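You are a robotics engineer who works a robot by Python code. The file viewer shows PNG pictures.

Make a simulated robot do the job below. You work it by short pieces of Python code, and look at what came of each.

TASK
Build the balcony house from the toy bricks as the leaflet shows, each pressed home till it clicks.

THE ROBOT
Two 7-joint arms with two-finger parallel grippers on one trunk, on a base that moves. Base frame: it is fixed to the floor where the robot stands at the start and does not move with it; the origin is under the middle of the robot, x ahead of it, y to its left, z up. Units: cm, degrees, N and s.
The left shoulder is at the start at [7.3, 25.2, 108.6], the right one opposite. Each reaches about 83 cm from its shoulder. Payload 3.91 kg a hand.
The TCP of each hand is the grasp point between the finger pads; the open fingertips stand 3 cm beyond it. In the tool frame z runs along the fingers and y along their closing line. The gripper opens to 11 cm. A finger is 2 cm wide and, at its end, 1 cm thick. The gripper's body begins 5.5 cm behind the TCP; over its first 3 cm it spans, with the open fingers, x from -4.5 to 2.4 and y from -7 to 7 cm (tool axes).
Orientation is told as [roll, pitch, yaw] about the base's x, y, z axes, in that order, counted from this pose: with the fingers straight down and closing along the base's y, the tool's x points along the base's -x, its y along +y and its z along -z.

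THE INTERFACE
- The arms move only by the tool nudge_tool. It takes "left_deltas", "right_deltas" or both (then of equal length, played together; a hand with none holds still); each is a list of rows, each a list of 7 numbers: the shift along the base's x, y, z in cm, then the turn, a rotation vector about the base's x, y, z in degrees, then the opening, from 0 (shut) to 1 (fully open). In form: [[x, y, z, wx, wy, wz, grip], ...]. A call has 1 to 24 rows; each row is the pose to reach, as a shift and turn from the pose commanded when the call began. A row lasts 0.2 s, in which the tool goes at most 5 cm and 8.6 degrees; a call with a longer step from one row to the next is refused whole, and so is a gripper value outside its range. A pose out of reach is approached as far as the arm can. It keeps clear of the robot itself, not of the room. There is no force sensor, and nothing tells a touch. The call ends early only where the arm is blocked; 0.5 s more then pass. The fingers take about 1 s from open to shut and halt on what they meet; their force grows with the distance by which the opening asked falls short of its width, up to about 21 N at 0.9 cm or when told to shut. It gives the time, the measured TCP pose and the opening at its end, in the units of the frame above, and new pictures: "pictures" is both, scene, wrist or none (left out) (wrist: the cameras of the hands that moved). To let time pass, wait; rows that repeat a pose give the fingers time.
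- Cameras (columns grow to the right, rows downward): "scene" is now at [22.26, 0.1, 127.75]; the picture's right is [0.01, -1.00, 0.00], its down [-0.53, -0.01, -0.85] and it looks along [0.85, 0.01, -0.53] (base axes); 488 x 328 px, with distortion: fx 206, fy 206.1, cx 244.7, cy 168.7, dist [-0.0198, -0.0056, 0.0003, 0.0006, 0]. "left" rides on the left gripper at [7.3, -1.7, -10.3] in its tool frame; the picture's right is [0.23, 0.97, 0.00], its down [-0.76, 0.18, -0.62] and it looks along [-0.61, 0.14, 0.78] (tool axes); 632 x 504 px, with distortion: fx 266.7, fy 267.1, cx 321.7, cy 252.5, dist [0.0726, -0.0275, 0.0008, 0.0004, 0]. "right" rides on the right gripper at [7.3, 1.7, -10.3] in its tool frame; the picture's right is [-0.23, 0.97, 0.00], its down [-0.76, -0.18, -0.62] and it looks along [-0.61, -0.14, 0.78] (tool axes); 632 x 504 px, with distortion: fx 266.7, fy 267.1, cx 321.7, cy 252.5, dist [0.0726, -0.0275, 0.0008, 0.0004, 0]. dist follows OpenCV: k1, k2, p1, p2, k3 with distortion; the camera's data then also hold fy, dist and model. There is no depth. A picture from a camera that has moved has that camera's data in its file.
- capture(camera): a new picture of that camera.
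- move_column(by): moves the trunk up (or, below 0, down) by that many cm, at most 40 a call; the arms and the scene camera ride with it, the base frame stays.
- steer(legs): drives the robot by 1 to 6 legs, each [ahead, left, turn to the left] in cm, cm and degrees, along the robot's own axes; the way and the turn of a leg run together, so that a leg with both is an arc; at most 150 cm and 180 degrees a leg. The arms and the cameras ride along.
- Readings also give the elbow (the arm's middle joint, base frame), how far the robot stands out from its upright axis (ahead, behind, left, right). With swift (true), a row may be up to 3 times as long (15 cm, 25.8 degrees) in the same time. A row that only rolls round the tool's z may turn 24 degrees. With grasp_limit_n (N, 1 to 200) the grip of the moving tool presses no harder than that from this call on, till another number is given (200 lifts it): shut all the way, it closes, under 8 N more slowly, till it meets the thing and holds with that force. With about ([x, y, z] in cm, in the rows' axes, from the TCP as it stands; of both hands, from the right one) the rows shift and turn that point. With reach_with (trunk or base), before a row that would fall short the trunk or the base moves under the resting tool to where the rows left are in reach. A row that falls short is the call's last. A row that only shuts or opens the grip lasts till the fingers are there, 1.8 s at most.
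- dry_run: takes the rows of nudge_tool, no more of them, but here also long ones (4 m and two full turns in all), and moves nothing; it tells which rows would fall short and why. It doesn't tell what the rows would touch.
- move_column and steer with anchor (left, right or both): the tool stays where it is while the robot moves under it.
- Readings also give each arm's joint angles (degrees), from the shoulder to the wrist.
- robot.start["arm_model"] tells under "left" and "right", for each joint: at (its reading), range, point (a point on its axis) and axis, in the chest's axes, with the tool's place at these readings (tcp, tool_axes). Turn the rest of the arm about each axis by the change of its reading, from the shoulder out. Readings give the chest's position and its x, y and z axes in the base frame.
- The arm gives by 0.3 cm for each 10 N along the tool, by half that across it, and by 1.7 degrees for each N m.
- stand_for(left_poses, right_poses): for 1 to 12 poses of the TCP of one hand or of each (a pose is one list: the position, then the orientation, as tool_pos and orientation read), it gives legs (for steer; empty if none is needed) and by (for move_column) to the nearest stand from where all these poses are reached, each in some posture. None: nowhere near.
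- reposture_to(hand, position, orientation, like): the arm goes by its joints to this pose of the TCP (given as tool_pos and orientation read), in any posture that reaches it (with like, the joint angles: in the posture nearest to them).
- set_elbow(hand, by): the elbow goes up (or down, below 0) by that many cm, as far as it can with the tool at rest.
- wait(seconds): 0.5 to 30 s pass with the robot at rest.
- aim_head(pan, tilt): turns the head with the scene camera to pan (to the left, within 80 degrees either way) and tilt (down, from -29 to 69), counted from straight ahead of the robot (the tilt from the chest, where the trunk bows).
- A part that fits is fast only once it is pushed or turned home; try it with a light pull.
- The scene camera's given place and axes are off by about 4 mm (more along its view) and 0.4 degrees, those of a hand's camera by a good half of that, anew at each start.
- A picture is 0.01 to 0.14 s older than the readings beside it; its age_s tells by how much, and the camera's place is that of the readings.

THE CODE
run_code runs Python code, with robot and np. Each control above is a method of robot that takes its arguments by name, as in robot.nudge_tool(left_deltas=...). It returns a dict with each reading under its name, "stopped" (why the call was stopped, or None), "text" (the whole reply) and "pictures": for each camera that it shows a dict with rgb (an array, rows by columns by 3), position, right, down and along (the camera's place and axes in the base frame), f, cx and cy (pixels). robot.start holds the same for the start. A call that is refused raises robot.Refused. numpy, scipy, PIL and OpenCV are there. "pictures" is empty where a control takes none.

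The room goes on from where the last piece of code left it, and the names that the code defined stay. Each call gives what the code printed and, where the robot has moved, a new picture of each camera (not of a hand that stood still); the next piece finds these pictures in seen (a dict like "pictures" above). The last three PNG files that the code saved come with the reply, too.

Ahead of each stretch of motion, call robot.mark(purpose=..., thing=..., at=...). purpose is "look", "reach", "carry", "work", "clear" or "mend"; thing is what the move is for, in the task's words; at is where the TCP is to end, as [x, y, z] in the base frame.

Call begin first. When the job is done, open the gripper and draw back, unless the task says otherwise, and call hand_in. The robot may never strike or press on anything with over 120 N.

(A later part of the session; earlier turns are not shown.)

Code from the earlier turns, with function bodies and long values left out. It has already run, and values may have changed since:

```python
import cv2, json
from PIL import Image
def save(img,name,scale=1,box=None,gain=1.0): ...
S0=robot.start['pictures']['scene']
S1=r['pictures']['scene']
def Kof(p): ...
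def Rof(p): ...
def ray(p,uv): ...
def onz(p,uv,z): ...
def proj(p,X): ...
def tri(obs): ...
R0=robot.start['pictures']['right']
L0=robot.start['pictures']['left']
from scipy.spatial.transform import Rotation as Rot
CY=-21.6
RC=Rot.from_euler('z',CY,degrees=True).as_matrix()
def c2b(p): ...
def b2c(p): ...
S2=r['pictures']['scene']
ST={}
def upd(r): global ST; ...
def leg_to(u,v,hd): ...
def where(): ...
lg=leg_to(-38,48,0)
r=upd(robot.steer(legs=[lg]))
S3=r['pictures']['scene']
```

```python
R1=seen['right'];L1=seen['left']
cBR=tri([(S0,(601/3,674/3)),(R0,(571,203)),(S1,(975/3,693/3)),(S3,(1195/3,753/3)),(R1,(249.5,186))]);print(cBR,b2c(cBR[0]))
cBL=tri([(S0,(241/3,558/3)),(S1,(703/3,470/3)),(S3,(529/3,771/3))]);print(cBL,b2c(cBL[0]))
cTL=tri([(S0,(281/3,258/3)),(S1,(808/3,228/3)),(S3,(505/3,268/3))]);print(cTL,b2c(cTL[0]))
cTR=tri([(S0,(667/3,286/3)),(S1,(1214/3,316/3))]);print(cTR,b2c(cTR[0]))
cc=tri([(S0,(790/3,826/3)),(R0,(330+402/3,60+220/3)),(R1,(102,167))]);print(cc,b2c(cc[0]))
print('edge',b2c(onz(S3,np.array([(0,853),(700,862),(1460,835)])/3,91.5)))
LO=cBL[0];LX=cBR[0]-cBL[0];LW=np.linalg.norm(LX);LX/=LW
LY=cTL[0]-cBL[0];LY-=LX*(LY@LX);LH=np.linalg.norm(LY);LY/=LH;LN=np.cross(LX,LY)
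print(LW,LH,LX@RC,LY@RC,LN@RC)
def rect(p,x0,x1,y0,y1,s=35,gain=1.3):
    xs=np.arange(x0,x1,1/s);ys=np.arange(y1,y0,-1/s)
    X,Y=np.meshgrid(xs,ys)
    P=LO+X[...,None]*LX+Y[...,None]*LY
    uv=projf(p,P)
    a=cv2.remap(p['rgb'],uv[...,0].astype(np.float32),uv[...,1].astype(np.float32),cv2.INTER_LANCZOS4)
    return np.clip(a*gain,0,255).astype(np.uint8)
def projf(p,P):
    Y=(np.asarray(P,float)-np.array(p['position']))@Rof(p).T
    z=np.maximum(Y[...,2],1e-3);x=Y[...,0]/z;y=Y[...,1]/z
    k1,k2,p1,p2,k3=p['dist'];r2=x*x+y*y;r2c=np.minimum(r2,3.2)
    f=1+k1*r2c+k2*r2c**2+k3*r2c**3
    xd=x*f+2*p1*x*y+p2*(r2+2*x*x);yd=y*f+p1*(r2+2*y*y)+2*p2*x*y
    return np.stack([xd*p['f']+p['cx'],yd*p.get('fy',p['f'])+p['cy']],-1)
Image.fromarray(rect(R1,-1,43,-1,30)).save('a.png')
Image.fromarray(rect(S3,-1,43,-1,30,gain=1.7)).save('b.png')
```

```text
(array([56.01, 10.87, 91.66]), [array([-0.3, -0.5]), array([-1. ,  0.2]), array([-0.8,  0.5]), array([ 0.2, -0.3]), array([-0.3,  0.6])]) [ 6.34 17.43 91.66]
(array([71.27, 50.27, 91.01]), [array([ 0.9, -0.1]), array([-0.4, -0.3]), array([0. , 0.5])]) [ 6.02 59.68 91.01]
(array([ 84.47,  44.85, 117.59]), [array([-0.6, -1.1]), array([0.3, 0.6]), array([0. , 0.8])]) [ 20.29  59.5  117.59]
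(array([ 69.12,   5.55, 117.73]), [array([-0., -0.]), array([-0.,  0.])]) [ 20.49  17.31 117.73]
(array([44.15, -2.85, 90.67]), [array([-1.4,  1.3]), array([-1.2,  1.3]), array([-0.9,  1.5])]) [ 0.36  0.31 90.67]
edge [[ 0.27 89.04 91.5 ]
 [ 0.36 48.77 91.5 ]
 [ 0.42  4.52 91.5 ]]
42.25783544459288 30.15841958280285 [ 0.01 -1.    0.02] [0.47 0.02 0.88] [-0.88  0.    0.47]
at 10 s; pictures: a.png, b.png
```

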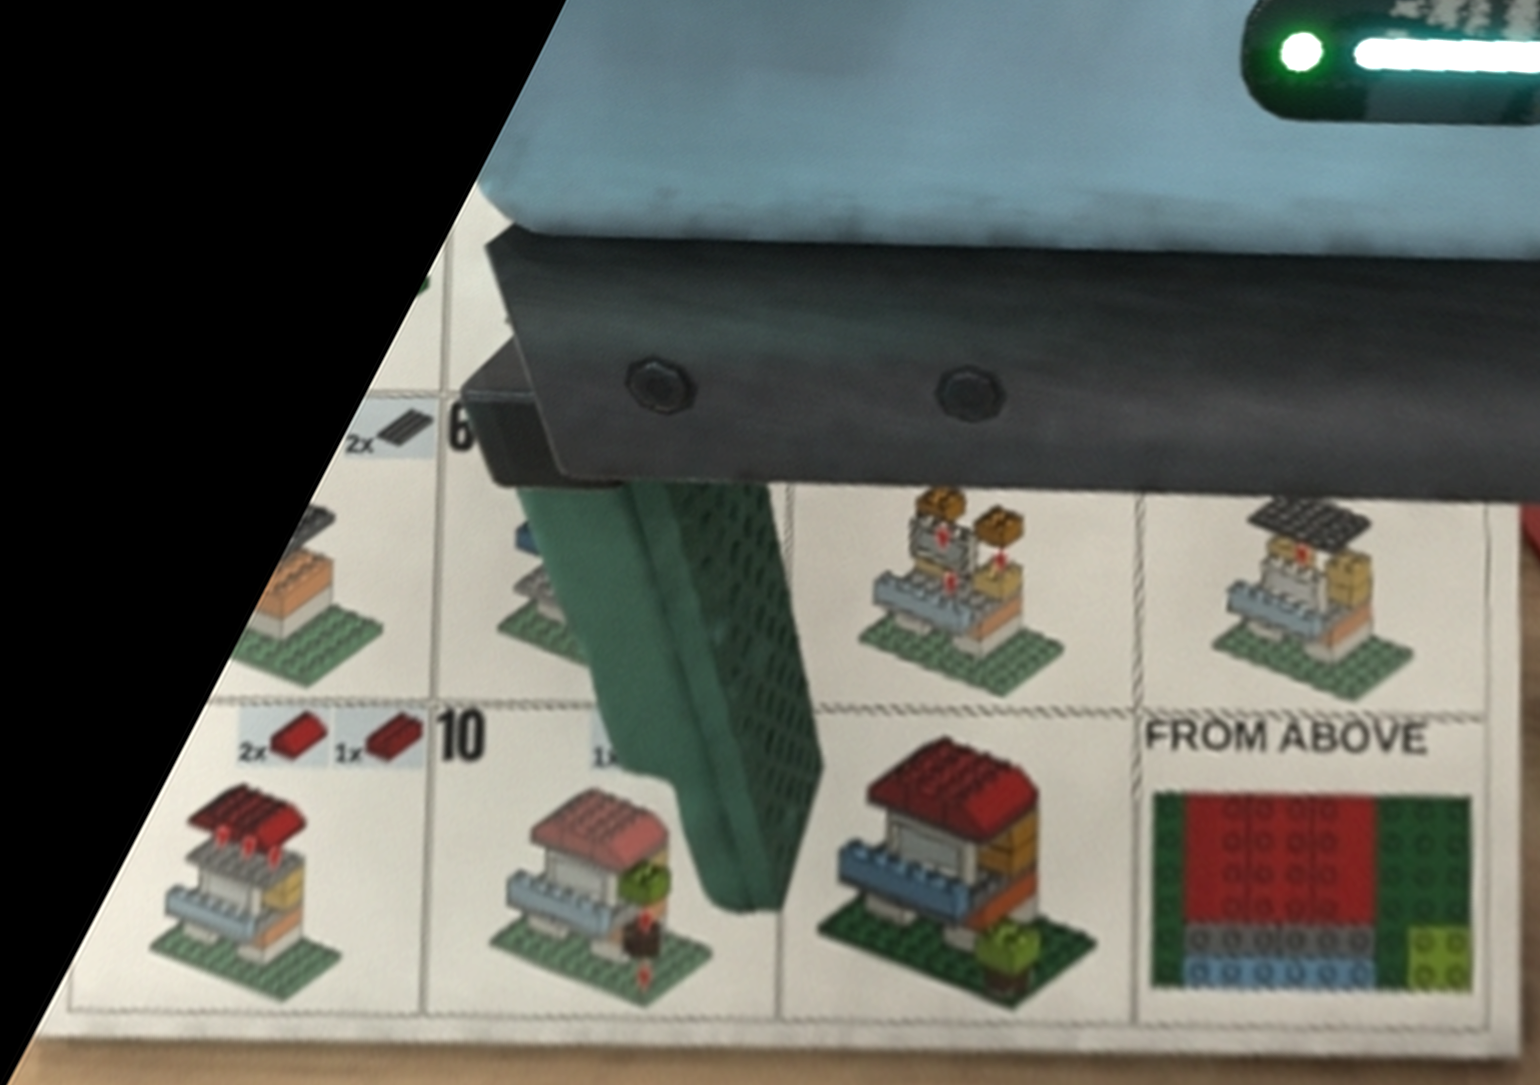

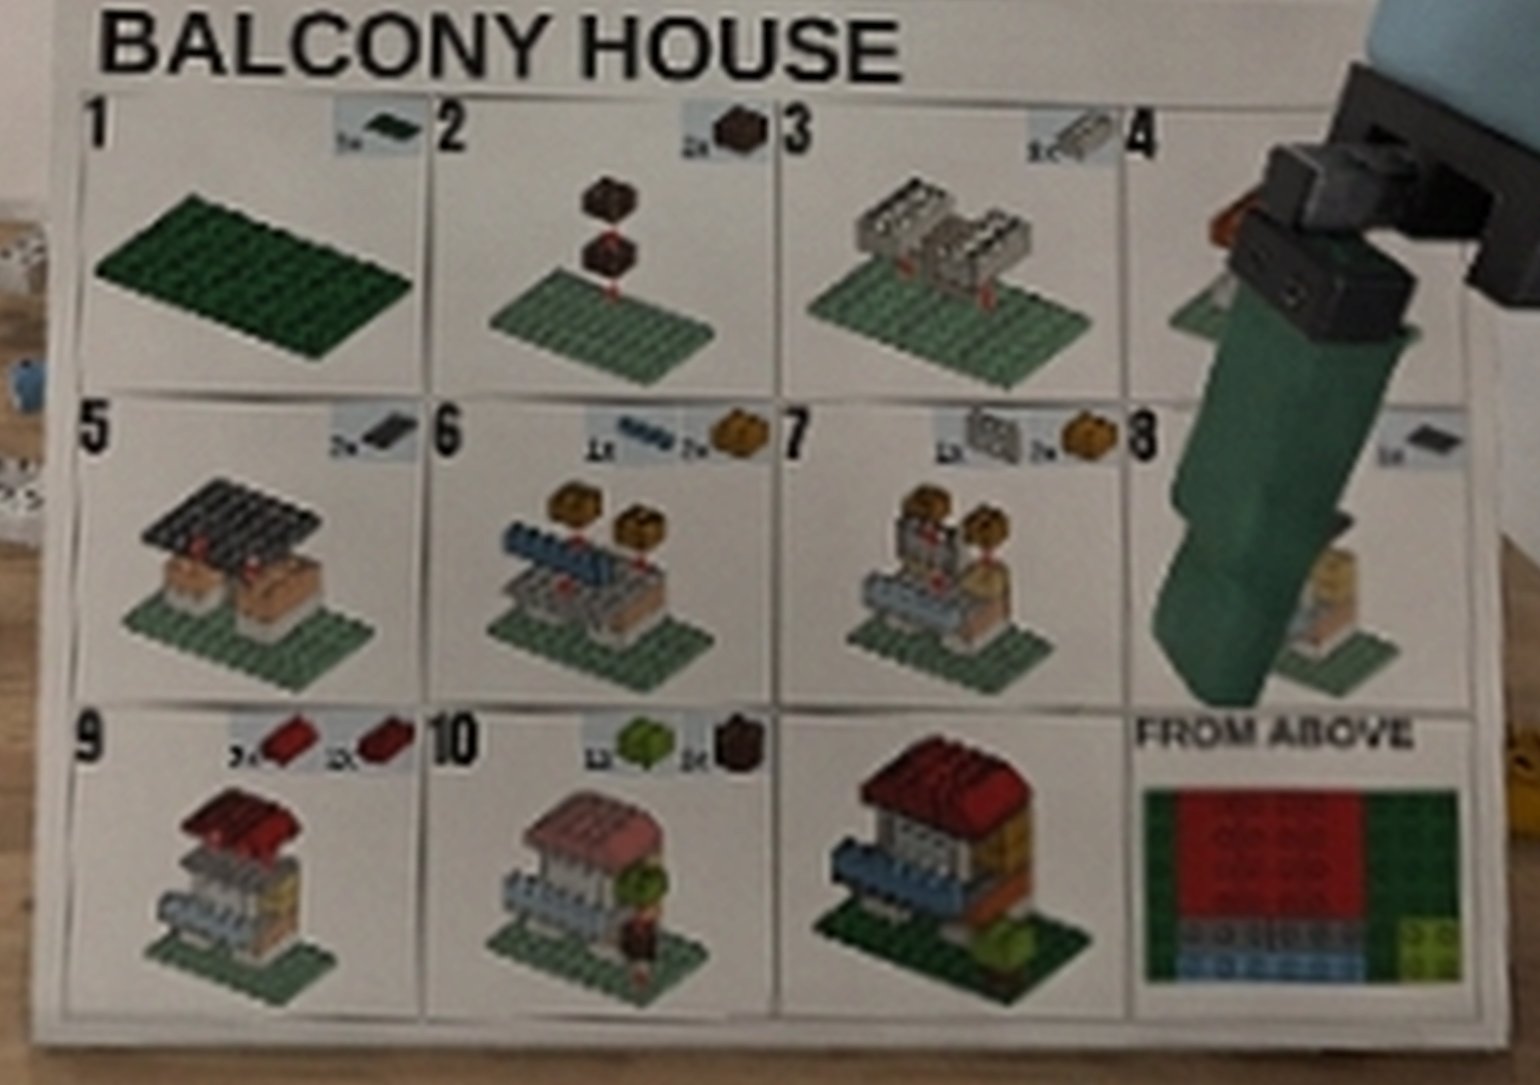

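```python
from scipy.spatial.transform import Slerp
from scipy.interpolate import PchipInterpolator
RT0=np.diag([-1.,1,-1])
def ori2R(o): return Rot.from_euler('xyz',o,degrees=True).as_matrix()@RT0
def R2ori(R): return Rot.from_matrix(R@RT0).as_euler('xyz',degrees=True)
def tcp(s): return np.array(ST[s+'_tool_pos'],float),ori2R(ST[s+'_orientation'])
def Rc(yaw=0,pitch=0,roll=0):
    # tool orientation: yaw in counter frame, pitch>0: fingers lean away from the camera side (forward)
    return Rot.from_euler('z',CY+yaw,degrees=True).as_matrix()@Rot.from_euler('y',-pitch,degrees=True).as_matrix()@Rot.from_euler('x',roll,degrees=True).as_matrix()@RT0
GR={'left':1.0,'right':1.0}
def rv(Ra,Rb): return np.degrees(Rot.from_matrix(Rb@Ra.T).as_rotvec())
def plan(s,wps,vmax=4.0,wmax=7.5,ease=True,start=None):
    """wps: list of (pos,R,grip) ; smooth path through them -> list of absolute rows"""
    p0,R0_=tcp(s) if start is None else start
    P=[p0];Rs=[R0_];G=[GR[s]]
    for p,R,g in wps:
        P.append(np.array(p,float));Rs.append(Rs[-1] if R is None else R);G.append(G[-1] if g is None else g)
    T=[0]
    for i in range(1,len(P)):
        T.append(T[-1]+max(np.linalg.norm(P[i]-P[i-1])/vmax,np.linalg.norm(rv(Rs[i-1],Rs[i]))/wmax,0.05))
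    T=np.array(T);P=np.array(P)
    f=PchipInterpolator(T,P@RC) if len(T)>2 else (lambda t: (P[0]+(np.array(t)[:,None]/T[-1])*(P[1]-P[0]))@RC)
    sl=Slerp(T,Rot.from_matrix(np.array(Rs)))
    tt=np.linspace(0,T[-1],600);pp=f(tt)@RC.T;rr=sl(tt)
    dang=np.degrees((rr[1:]*rr[:-1].inv()).magnitude())
    c=np.r_[0,np.cumsum(np.maximum(np.maximum(np.linalg.norm(np.diff(pp,axis=0),axis=1)/vmax,dang/wmax),1e-9))]
    n=max(1,int(np.ceil(c[-1]+(1.0 if ease and c[-1]>0.6 else 0))))
    w=np.ones(n)
    if ease and n>=3: w[0]=0.6;w[-1]=0.4
    if ease and n==2: w[-1]=0.6
    cs=np.cumsum(w)/w.sum()*c[-1]
    ts=np.clip(np.interp(cs,c,tt),0,T[-1]);ts[-1]=T[-1]
    pp=f(ts)@RC.T;rr=sl(ts).as_matrix();gg=np.interp(ts,T,G)
    return [(pp[i],rr[i],float(gg[i])) for i in range(n)]
def rows_of(path,p0,R0_):
    return [[*map(float,p-p0),*map(float,rv(R0_,R)),float(np.clip(g,0,1))] for p,R,g in path]
def dry(s,path):
    p0,R0_=tcp(s)
    idx=np.unique(np.linspace(0,len(path)-1,min(24,len(path))).round().astype(int))
    return robot.dry_run(**{s+'_deltas':rows_of([path[i] for i in idx],p0,R0_)})['text']
def run(s,path,pictures='wrist',**kw):
    p0,R0_=tcp(s)
    n=len(path);k=int(np.ceil(n/24));r=None
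    for j,ch in enumerate(np.array_split(np.arange(n),k)):
        seg=[path[i] for i in ch]
        a=dict(kw)
        if j==k-1 and pictures: a['pictures']=pictures
        r=upd(robot.nudge_tool(**{s+'_deltas':rows_of(seg,p0,R0_)},**a))
        GR[s]=seg[-1][2]
        if r.get('stopped'): print(r['text']);break
        p0,R0_=seg[-1][0],seg[-1][1]
    return r
CAMP={'left':np.array([7.3,-1.7,-10.3]),'right':np.array([7.3,1.7,-10.3])}
Rr=Rc(5,38)
cam=LO+17*LX+17*LY+19*LN
pA=cam-Rr@CAMP['right'];print(b2c(pA))
for dy in(-6.5,6.5):
  for dx in(-1,1): print('tip clearance',(pA+Rr@np.array([dx,dy,3])-LO)@LN)
path=plan('right',[(pA,Rr,1)]);print(len(path),dry('right',path))
```

```text
[  9.65  42.34 111.62]
tip clearance 2.8987737514398018
tip clearance 3.699441026300132
tip clearance 3.904266964677976
tip clearance 4.704934239538295
7 every row is in reach
at 10 s; pictures: scene
```

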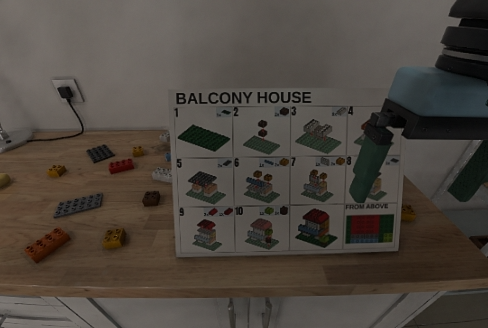

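```python
robot.mark(purpose="look",thing="the leaflet",at=list(pA))
r=run('right',path);where()
R2=r['pictures']['right']
print(tcp('right')[0]-pA,rv(Rr,tcp('right')[1]))
Image.fromarray(rect(R2,-1,43,-1,30)).save('a.png')
Image.fromarray(rect(R2,0,22,9,27,s=70)).save('b.png')
Image.fromarray(rect(R2,20,42,9,27,s=70)).save('c.png')
```

```text
t 11.8 base uv [-37.36  47.3 ] hd -0.6 out [50.4, 30.6, 58.9, 42.3] trunk [-35.0, 16.4]
  left tcp [ -2.33  97.71 109.99] ori [0.1, -0.1, -22.1] gap 11.02 elbow [-33.49  98.92 129.12] q [48.6, 129.1, -13.2, 107.9, 127.7, -86.5, 5.9]
  right tcp [  9.63  42.34 111.78] ori [0.2, -37.7, -16.8] gap 11.0 elbow [ -2.24  10.6  121.88] q [145.2, 24.2, -81.4, 116.3, -99.4, 94.6, -93.7]
[-0.02  0.    0.16] [ 0.24  0.24 -0.08]
at 12 s; pictures: scene, right, a.png, b.png, c.png
```

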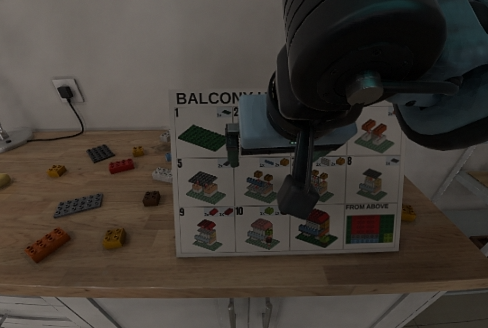

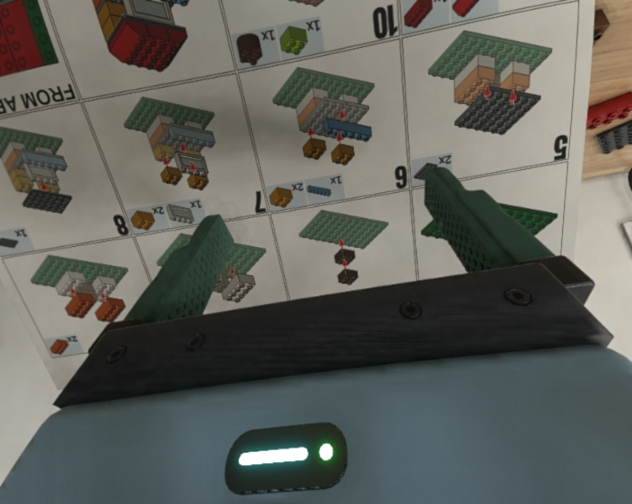

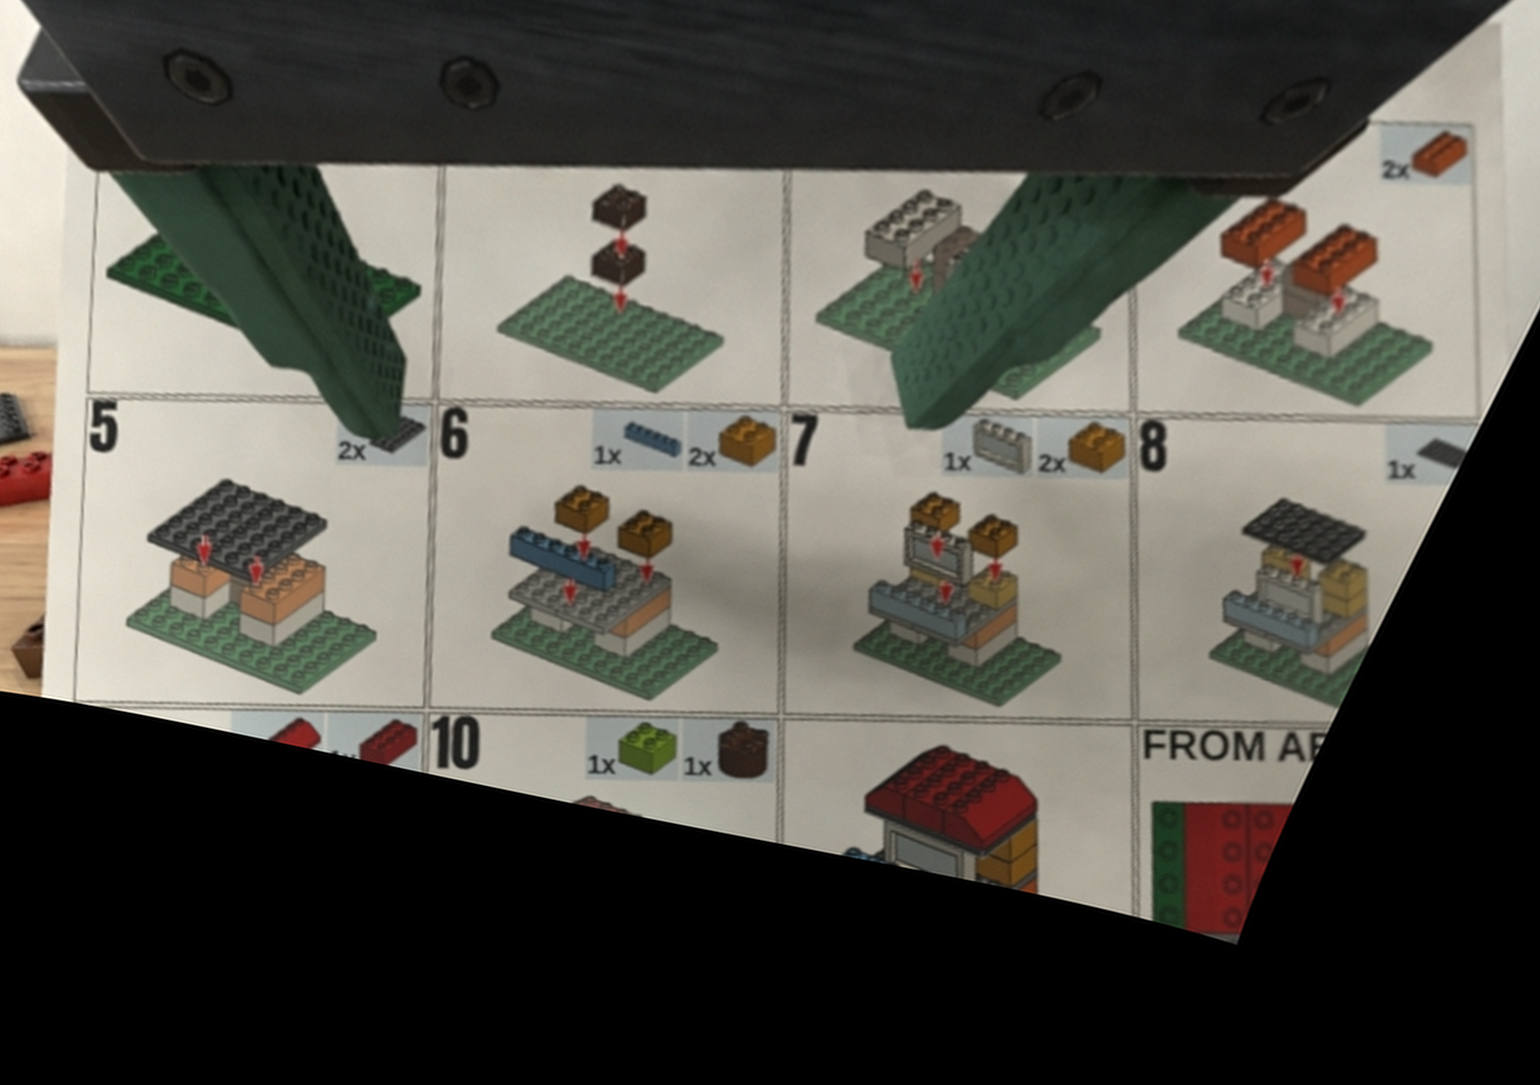

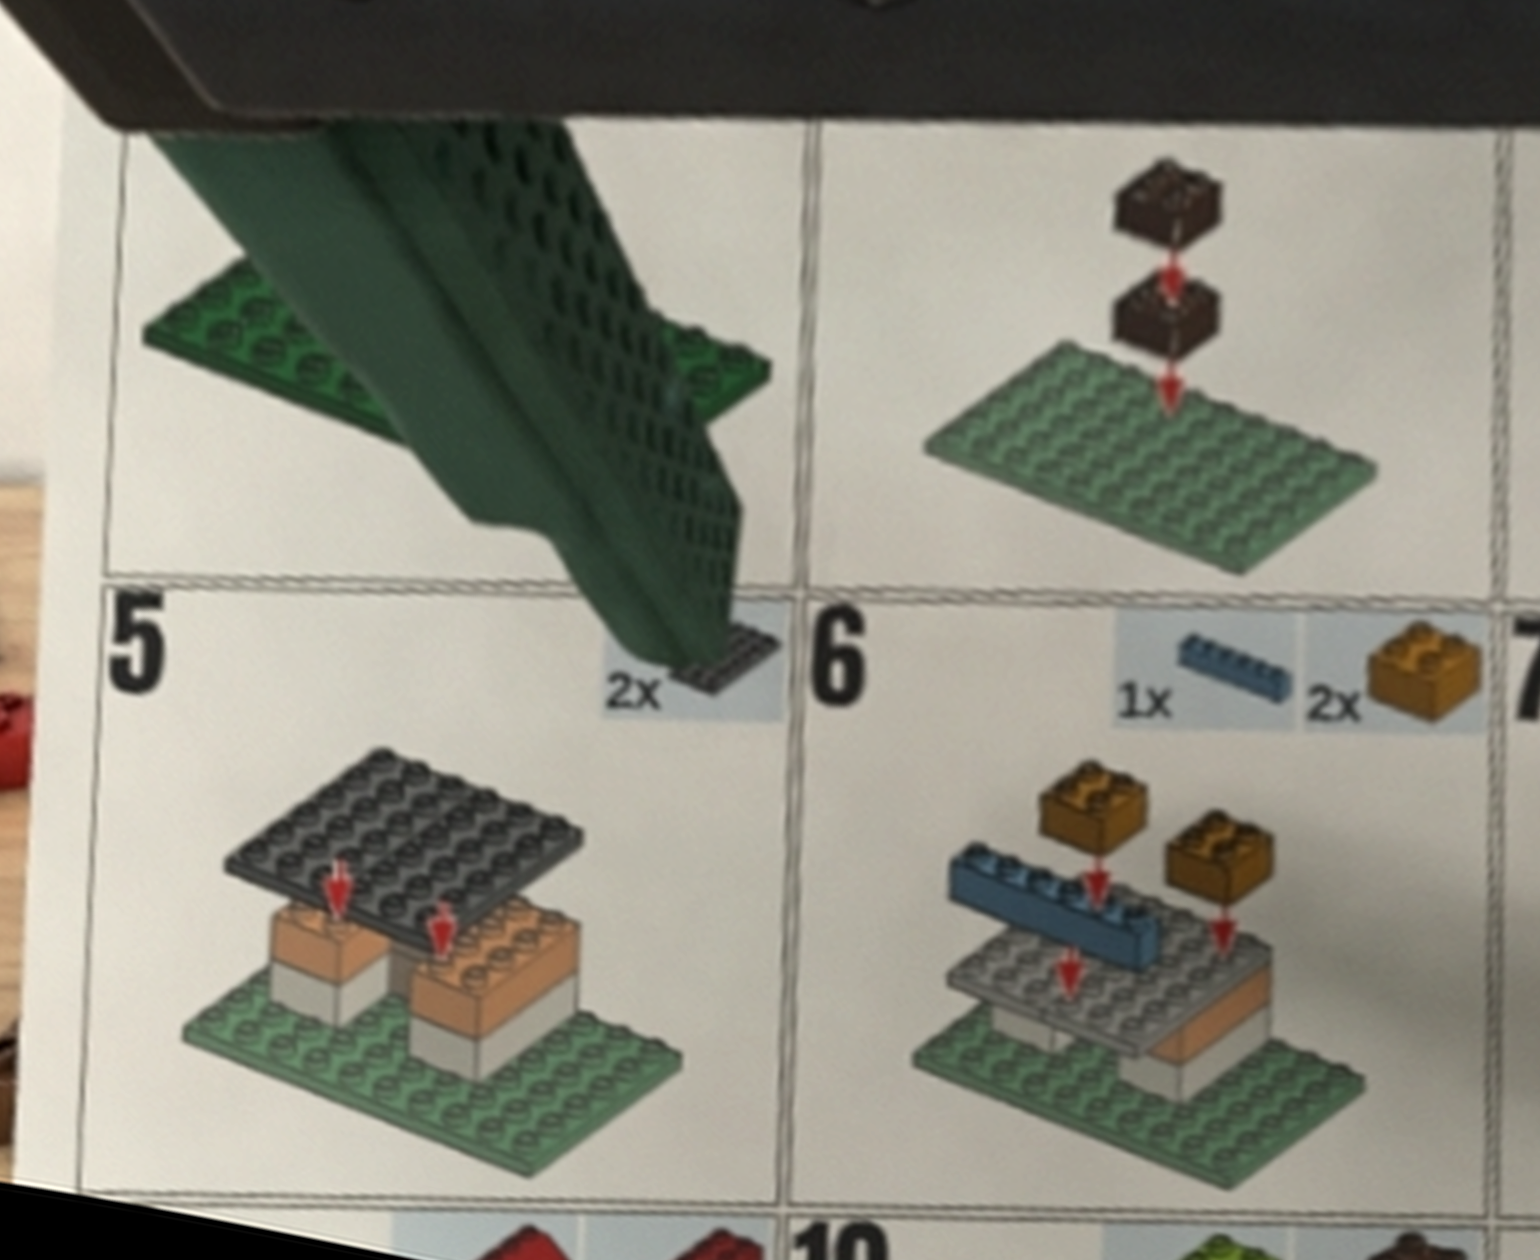

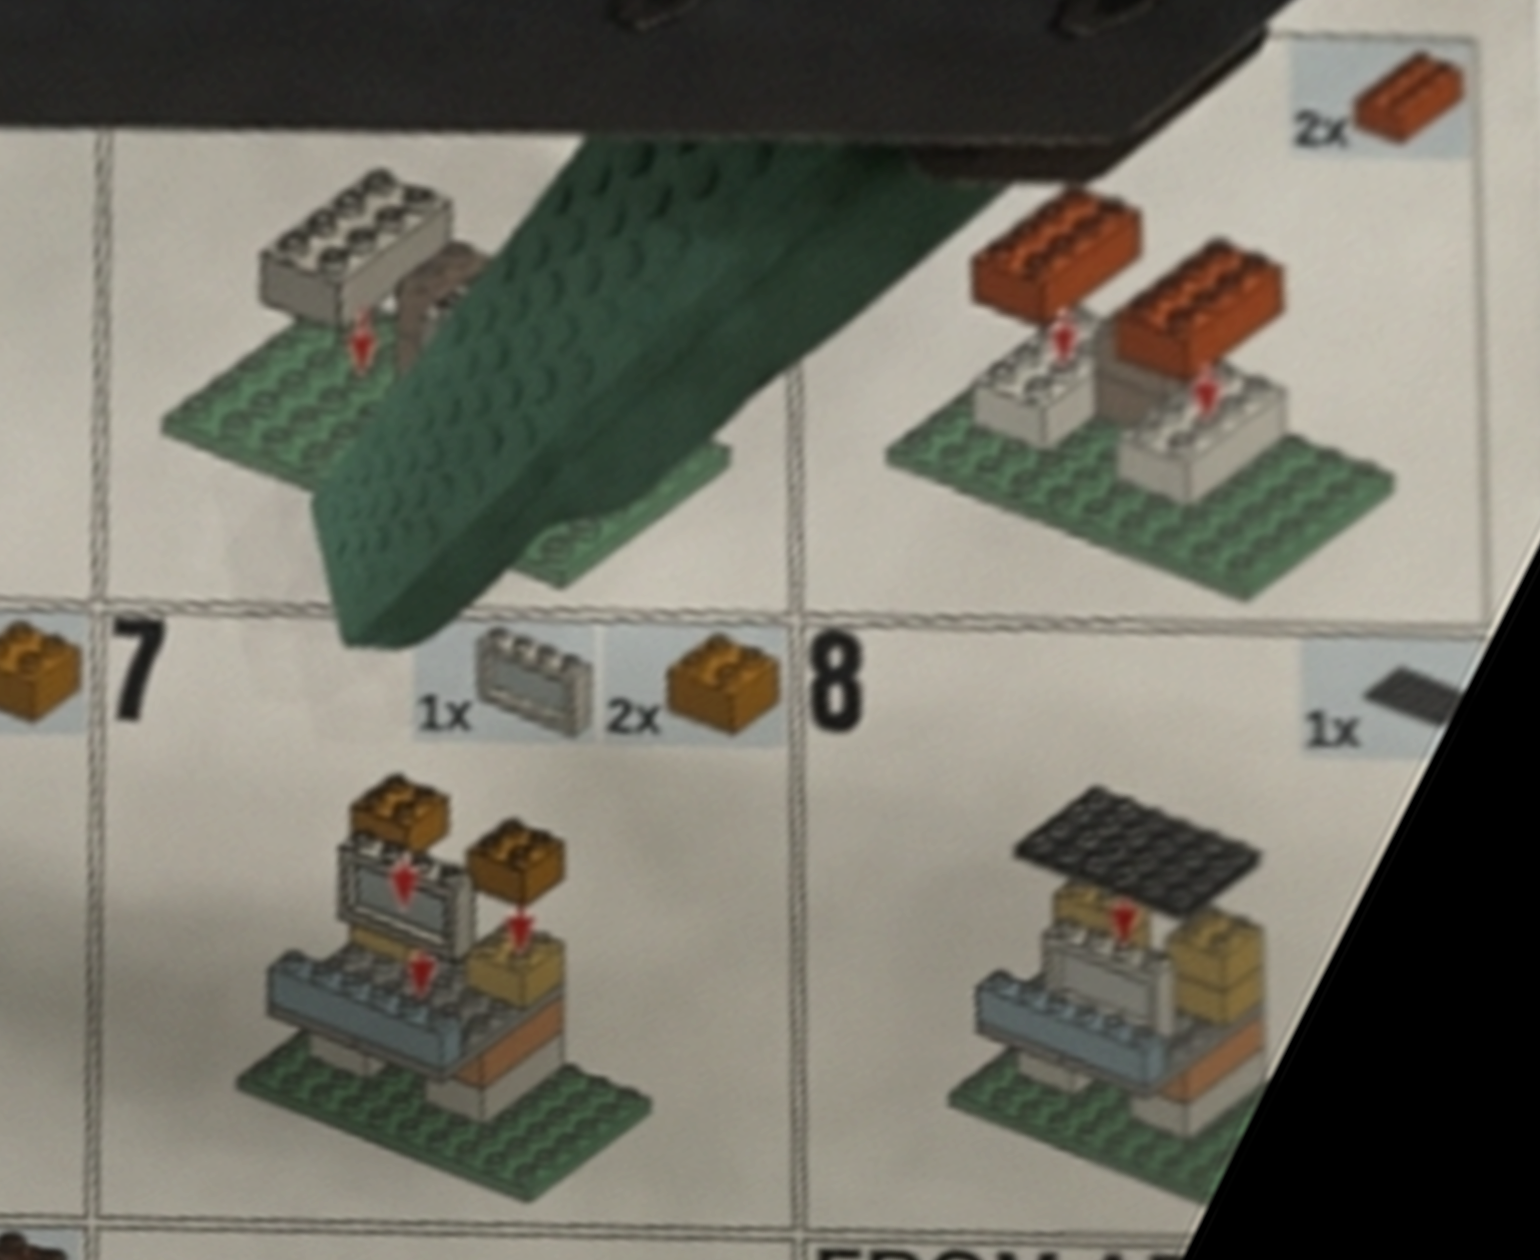

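```python
robot.mark(purpose="reach",thing="green base plate behind the leaflet",at=list(c2b([9.6,42.3,127.5])))
r=upd(robot.move_column(by=16));where()
print(ST['chest position'],ST['chest axes'])
```

```text
t 14.3 base uv [-37.36  47.3 ] hd -0.6 out [50.6, 28.0, 61.5, 41.6] trunk [-51.0, 0.4]
  left tcp [ -2.17  97.79 125.81] ori [0.0, 0.1, -22.2] gap 11.02 elbow [-32.47 101.26 141.47] q [7.2, 118.3, 9.9, 97.8, 119.1, -93.5, 11.6]
  right tcp [  9.9   42.26 127.51] ori [0.3, -37.8, -16.9] gap 11.0 elbow [ -7.32  11.33 136.51] q [118.6, 23.2, -82.7, 105.9, -105.2, 90.9, -103.1]
[25.36, 55.23, 125.81] [[0.9151, -0.3733, -0.1521], [0.3777, 0.9259, -0.0001], [0.1409, -0.0573, 0.9884]]
at 14 s; pictures: scene, right, left
```

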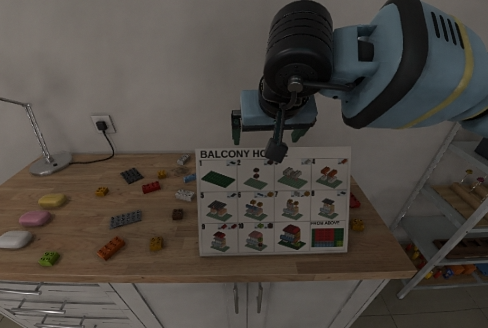

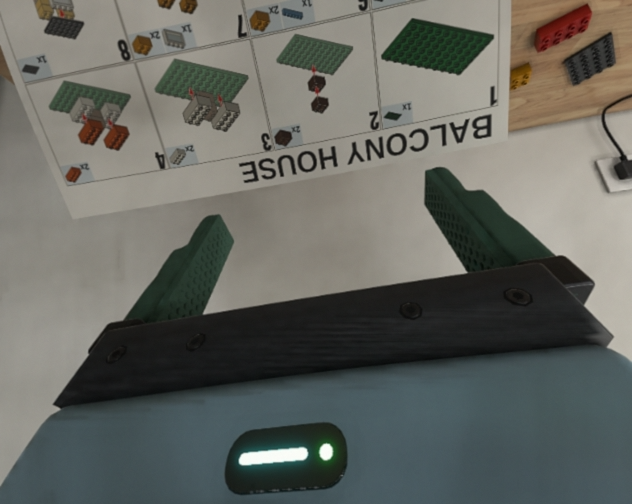

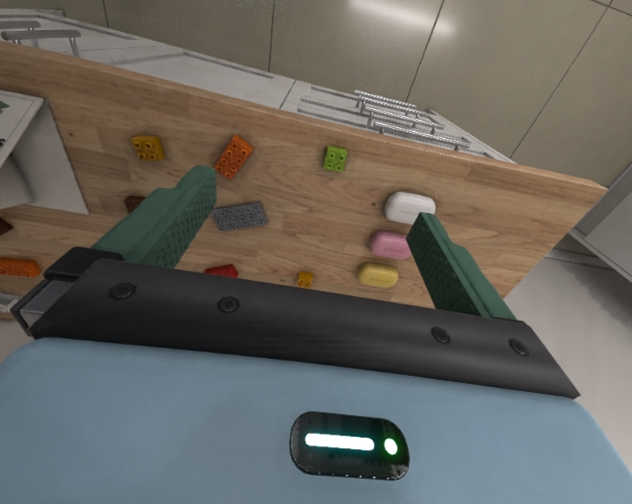

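```python
S4=seen['scene'];R3=seen['right'];L2=seen['left']
print(S4['position'],S4['along'])
p,R=tcp('left')
robot.mark(purpose="look",thing="clearance between the base and the cabinet",at=list(p))
r=upd(robot.nudge_tool(left_deltas=[[0,0,0,0,0,-a,1] for a in (15,38,60,75)],pictures='wrist'))
L3=r['pictures']['left'];where()
save(L3['rgb'],'a.png',2.4,(0,0,632,340),1.5)
```

```text
[ 36.3   50.76 145.27] [ 0.75 -0.31 -0.59]
t 15.5 base uv [-37.37  47.31] hd -0.6 out [50.4, 28.0, 62.8, 41.6] trunk [-51.0, 0.4]
  left tcp [ -2.41  97.74 126.01] ori [-0.2, 0.1, -97.3] gap 11.02 elbow [-31.88 103.05 138.55] q [2.7, 111.7, 20.5, 97.7, 113.7, -100.3, -60.2]
  right tcp [  9.68  42.24 127.64] ori [0.3, -37.9, -16.9] gap 11.0 elbow [ -7.24  11.34 136.67] q [118.7, 23.2, -82.7, 106.0, -105.2, 91.0, -103.1]
at 16 s; pictures: scene, left, a.png
```

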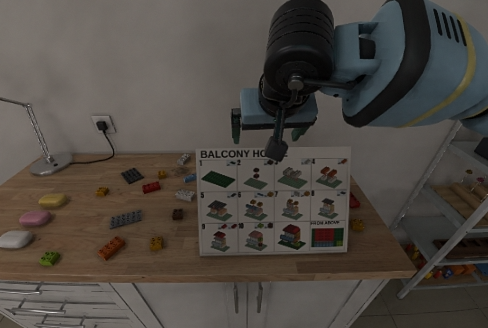

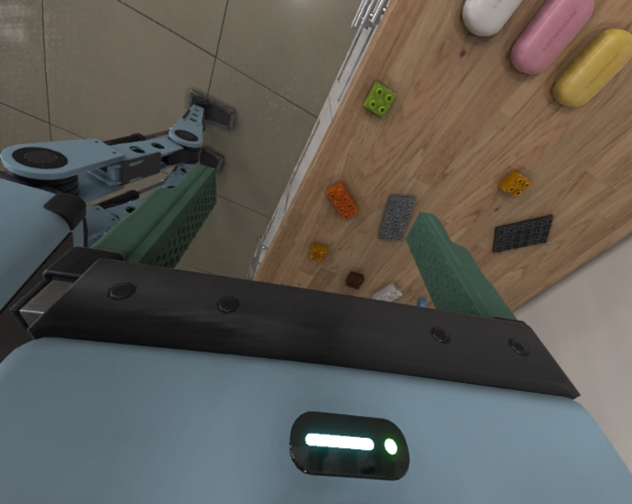

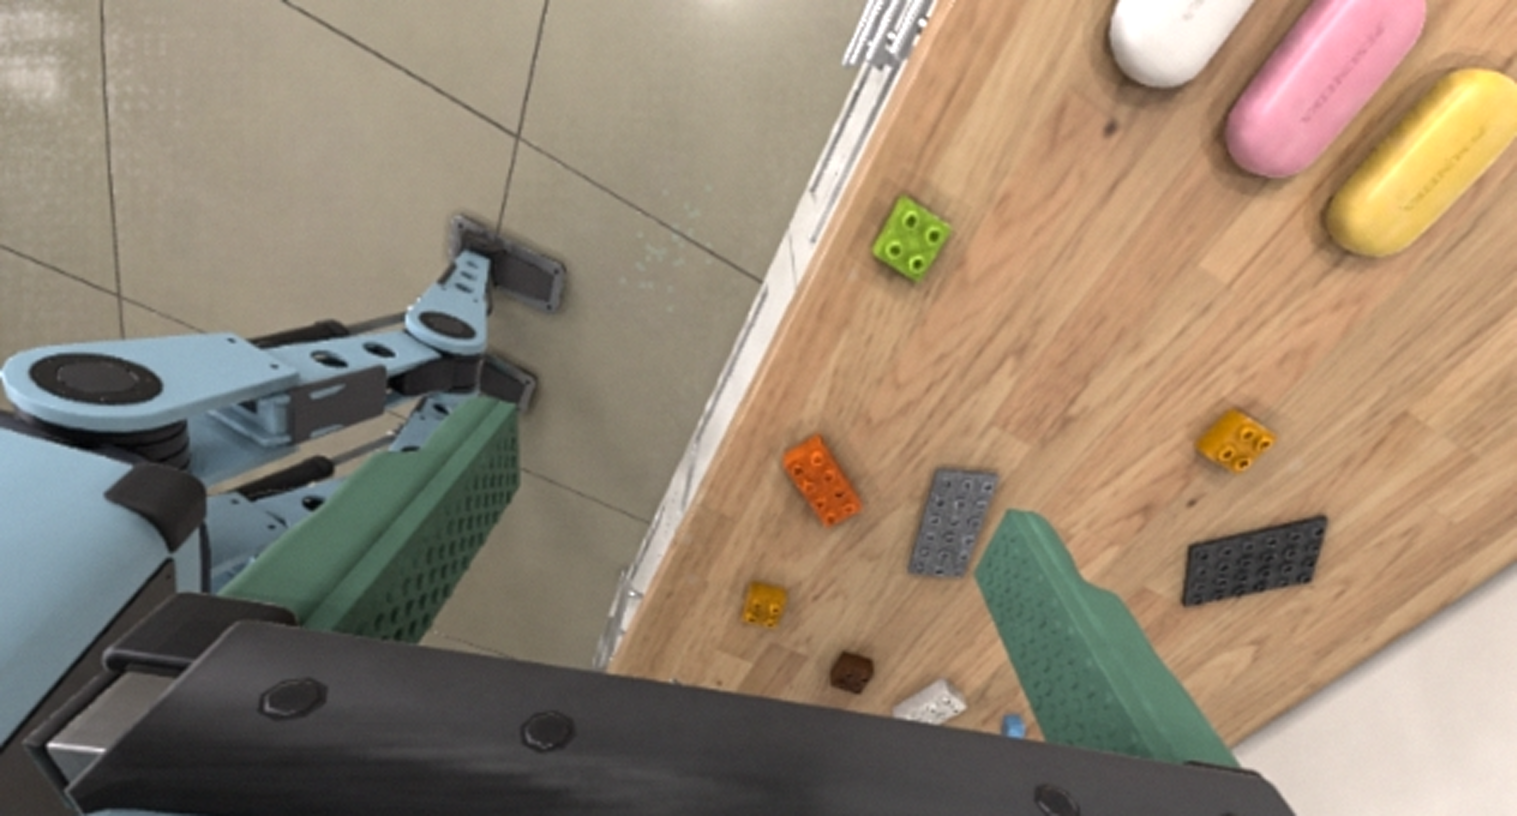

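```python
def b2r(P):
    x,y,h=ST['robot x, y, heading']
    return Rot.from_euler('z',-h,degrees=True).apply(np.array(P)-[x,y,0])
print('toes',b2r(onz(L3,np.array([(567,265),(557,313),(538,380),(455,213)])/2.4,2)))
for z in(40,45,50): print('knee',z,b2r(onz(L3,np.array([(447,322),(487,330)])/2.4,z)))
for z in(80,85,90,95): print('hip',z,b2r(onz(L3,np.array([(95,377),(385,400)])/2.4,z)))
for z in(95,100,105,110,120): print('chest edge',z,b2r(onz(L3,np.array([(205,500),(175,560)])/2.4,z)))
print('handles',b2c(tri([(R1,(398,58)),(S4,(258,308))])[0]))
print('head cam',b2r(S4['position']))
def topview(p,u0,u1,v0,v1,z,s=14,gain=1.4):
    us=np.arange(u1,u0,-1/s);vs=np.arange(v1,v0,-1/s)
    V,U=np.meshgrid(vs,us)
    P=c2b(np.stack([U,V,np.full_like(U,z)],-1))
    uv=projf(p,P).astype(np.float32)
    a=np.clip(cv2.remap(p['rgb'],uv[...,0],uv[...,1],cv2.INTER_CUBIC)*gain,0,255).astype(np.uint8)
    for u in range(int(np.ceil(u0/10))*10,int(u1)+1,10):
        y=int((u1-u)*s);cv2.line(a,(0,y),(12,y),(0,255,255),1);cv2.putText(a,str(u),(14,y+4),0,.45,(0,255,255),1)
        for v in range(int(np.ceil(v0/10))*10,int(v1)+1,10): cv2.drawMarker(a,(int((v1-v)*s),y),(0,255,255),0,6,1)
    for v in range(int(np.ceil(v0/10))*10,int(v1)+1,10):
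        cv2.putText(a,str(v),(int((v1-v)*s)-8,12),0,.45,(0,255,255),1)
    return a
Image.fromarray(topview(S4,-3,62,-3,120,92.5,12,1.8)).save('a.png')
Image.fromarray(topview(L3,-3,62,-3,120,92.5,12,1.4)).save('b.png')
```

```text
toes [[ 9.48 16.45  2.  ]
 [10.12  7.48  2.  ]
 [10.26 -7.01  2.  ]
 [-9.98 14.86  2.  ]]
knee 40 [[ 3.07 13.06 40.  ]
 [ 8.1  14.67 40.  ]]
knee 45 [[ 4.52 15.36 45.  ]
 [ 9.29 16.89 45.  ]]
knee 50 [[ 5.97 17.66 50.  ]
 [10.48 19.1  50.  ]]
hip 80 [[-10.11  12.73  80.  ]
 [ 11.2   22.23  80.  ]]
hip 85 [[-6.45 16.7  85.  ]
 [12.96 25.35 85.  ]]
hip 90 [[-2.79 20.66 90.  ]
 [14.72 28.47 90.  ]]
hip 95 [[ 0.86 24.63 95.  ]
 [16.48 31.59 95.  ]]
chest edge 95 [[ 6.68 18.02 95.  ]
 [ 4.77 11.21 95.  ]]
chest edge 100 [[  9.63  22.79 100.  ]
 [  7.95  16.8  100.  ]]
chest edge 105 [[ 12.58  27.56 105.  ]
 [ 11.13  22.4  105.  ]]
chest edge 110 [[ 15.53  32.32 110.  ]
 [ 14.32  27.99 110.  ]]
chest edge 120 [[ 21.43  41.86 120.  ]
 [ 20.68  39.18 120.  ]]
handles [ 0.75 42.18 67.39]
head cam [ 10.7    0.07 145.27]
at 16 s; pictures: a.png, b.png
```

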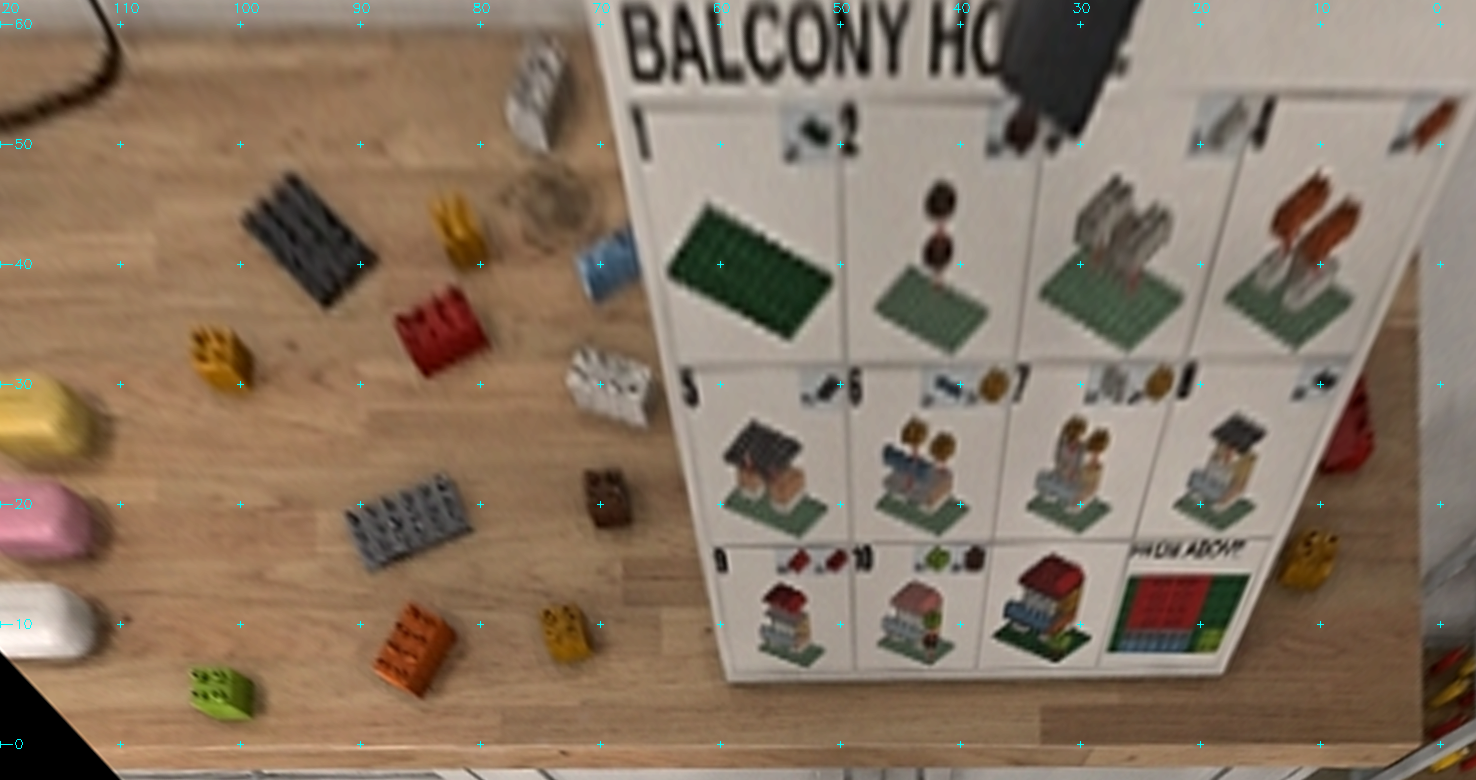

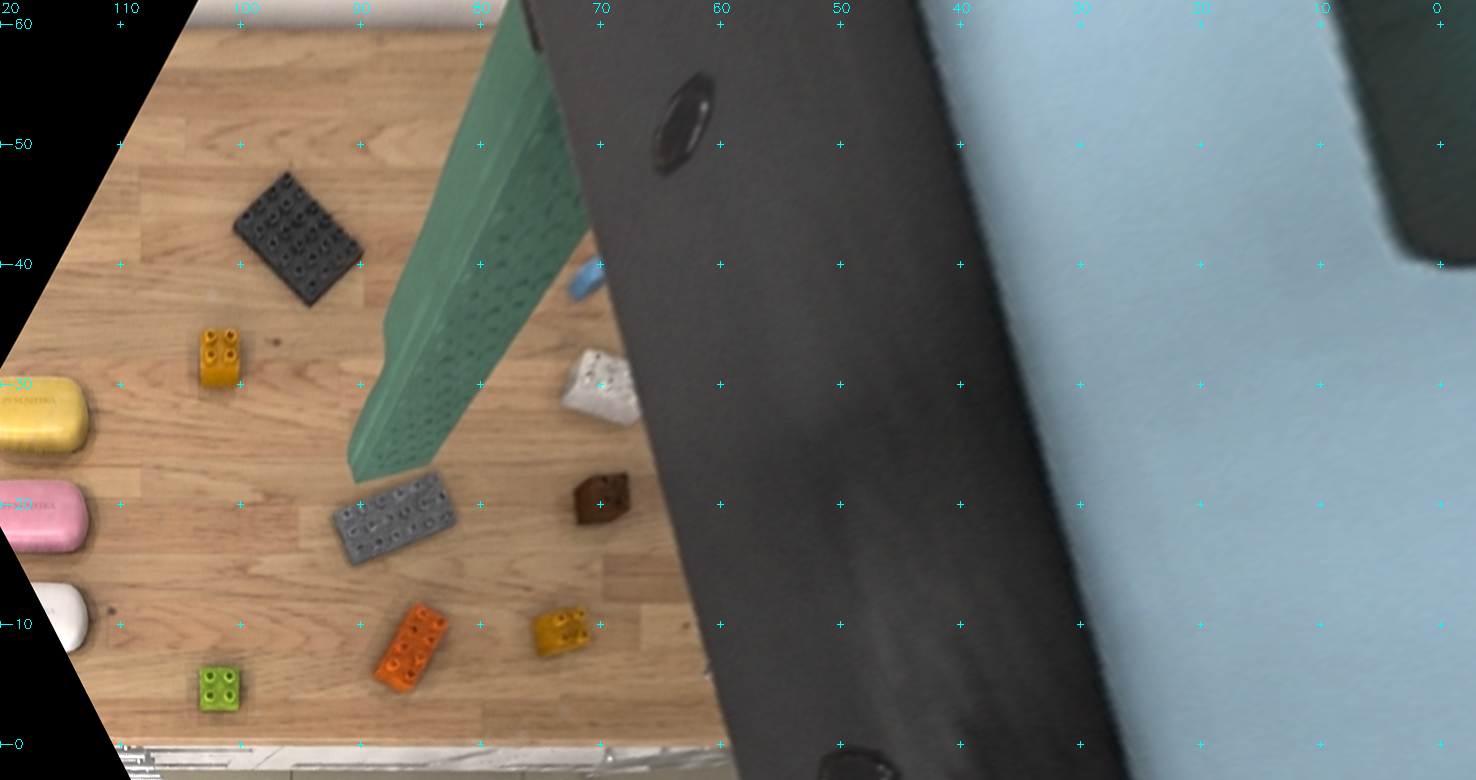

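```python
import time
print('lamp head',b2c(tri([(S1,(655/3,158/3)),(S0,(53/3,187/3))])[0]))
lg=leg_to(-22,70,38);print(lg)
robot.mark(purpose="reach",thing="green base plate",at=list(c2b([18,95,127.6])))
r=upd(robot.steer(legs=[lg]));where()
r=upd(robot.aim_head(pan=-38,tilt=48))
S5=r['pictures']['scene']
save(S5['rgb'],'a.png',3,None,1.7)
```

```text
lamp head [ 36.99 137.55 121.67]
[22.251751477897102, 16.886460863284032, 38.599999999999994]
t 18.1 base uv [-22.55  70.26] hd 38.3 out [50.5, 28.0, 62.9, 41.5] trunk [-50.8, 0.7]
  left tcp [-26.58 131.5  125.98] ori [-0.3, 0.0, -58.1] gap 11.02 elbow [-52.93 117.14 138.17] q [2.7, 111.8, 20.4, 97.7, 113.7, -100.2, -59.9]
  right tcp [ 17.42  95.95 127.67] ori [0.1, -37.8, 22.2] gap 11.0 elbow [ 23.7   61.43 136.51] q [118.7, 23.2, -82.7, 105.8, -105.0, 91.1, -103.3]
at 20 s; pictures: scene, right, left, a.png
```

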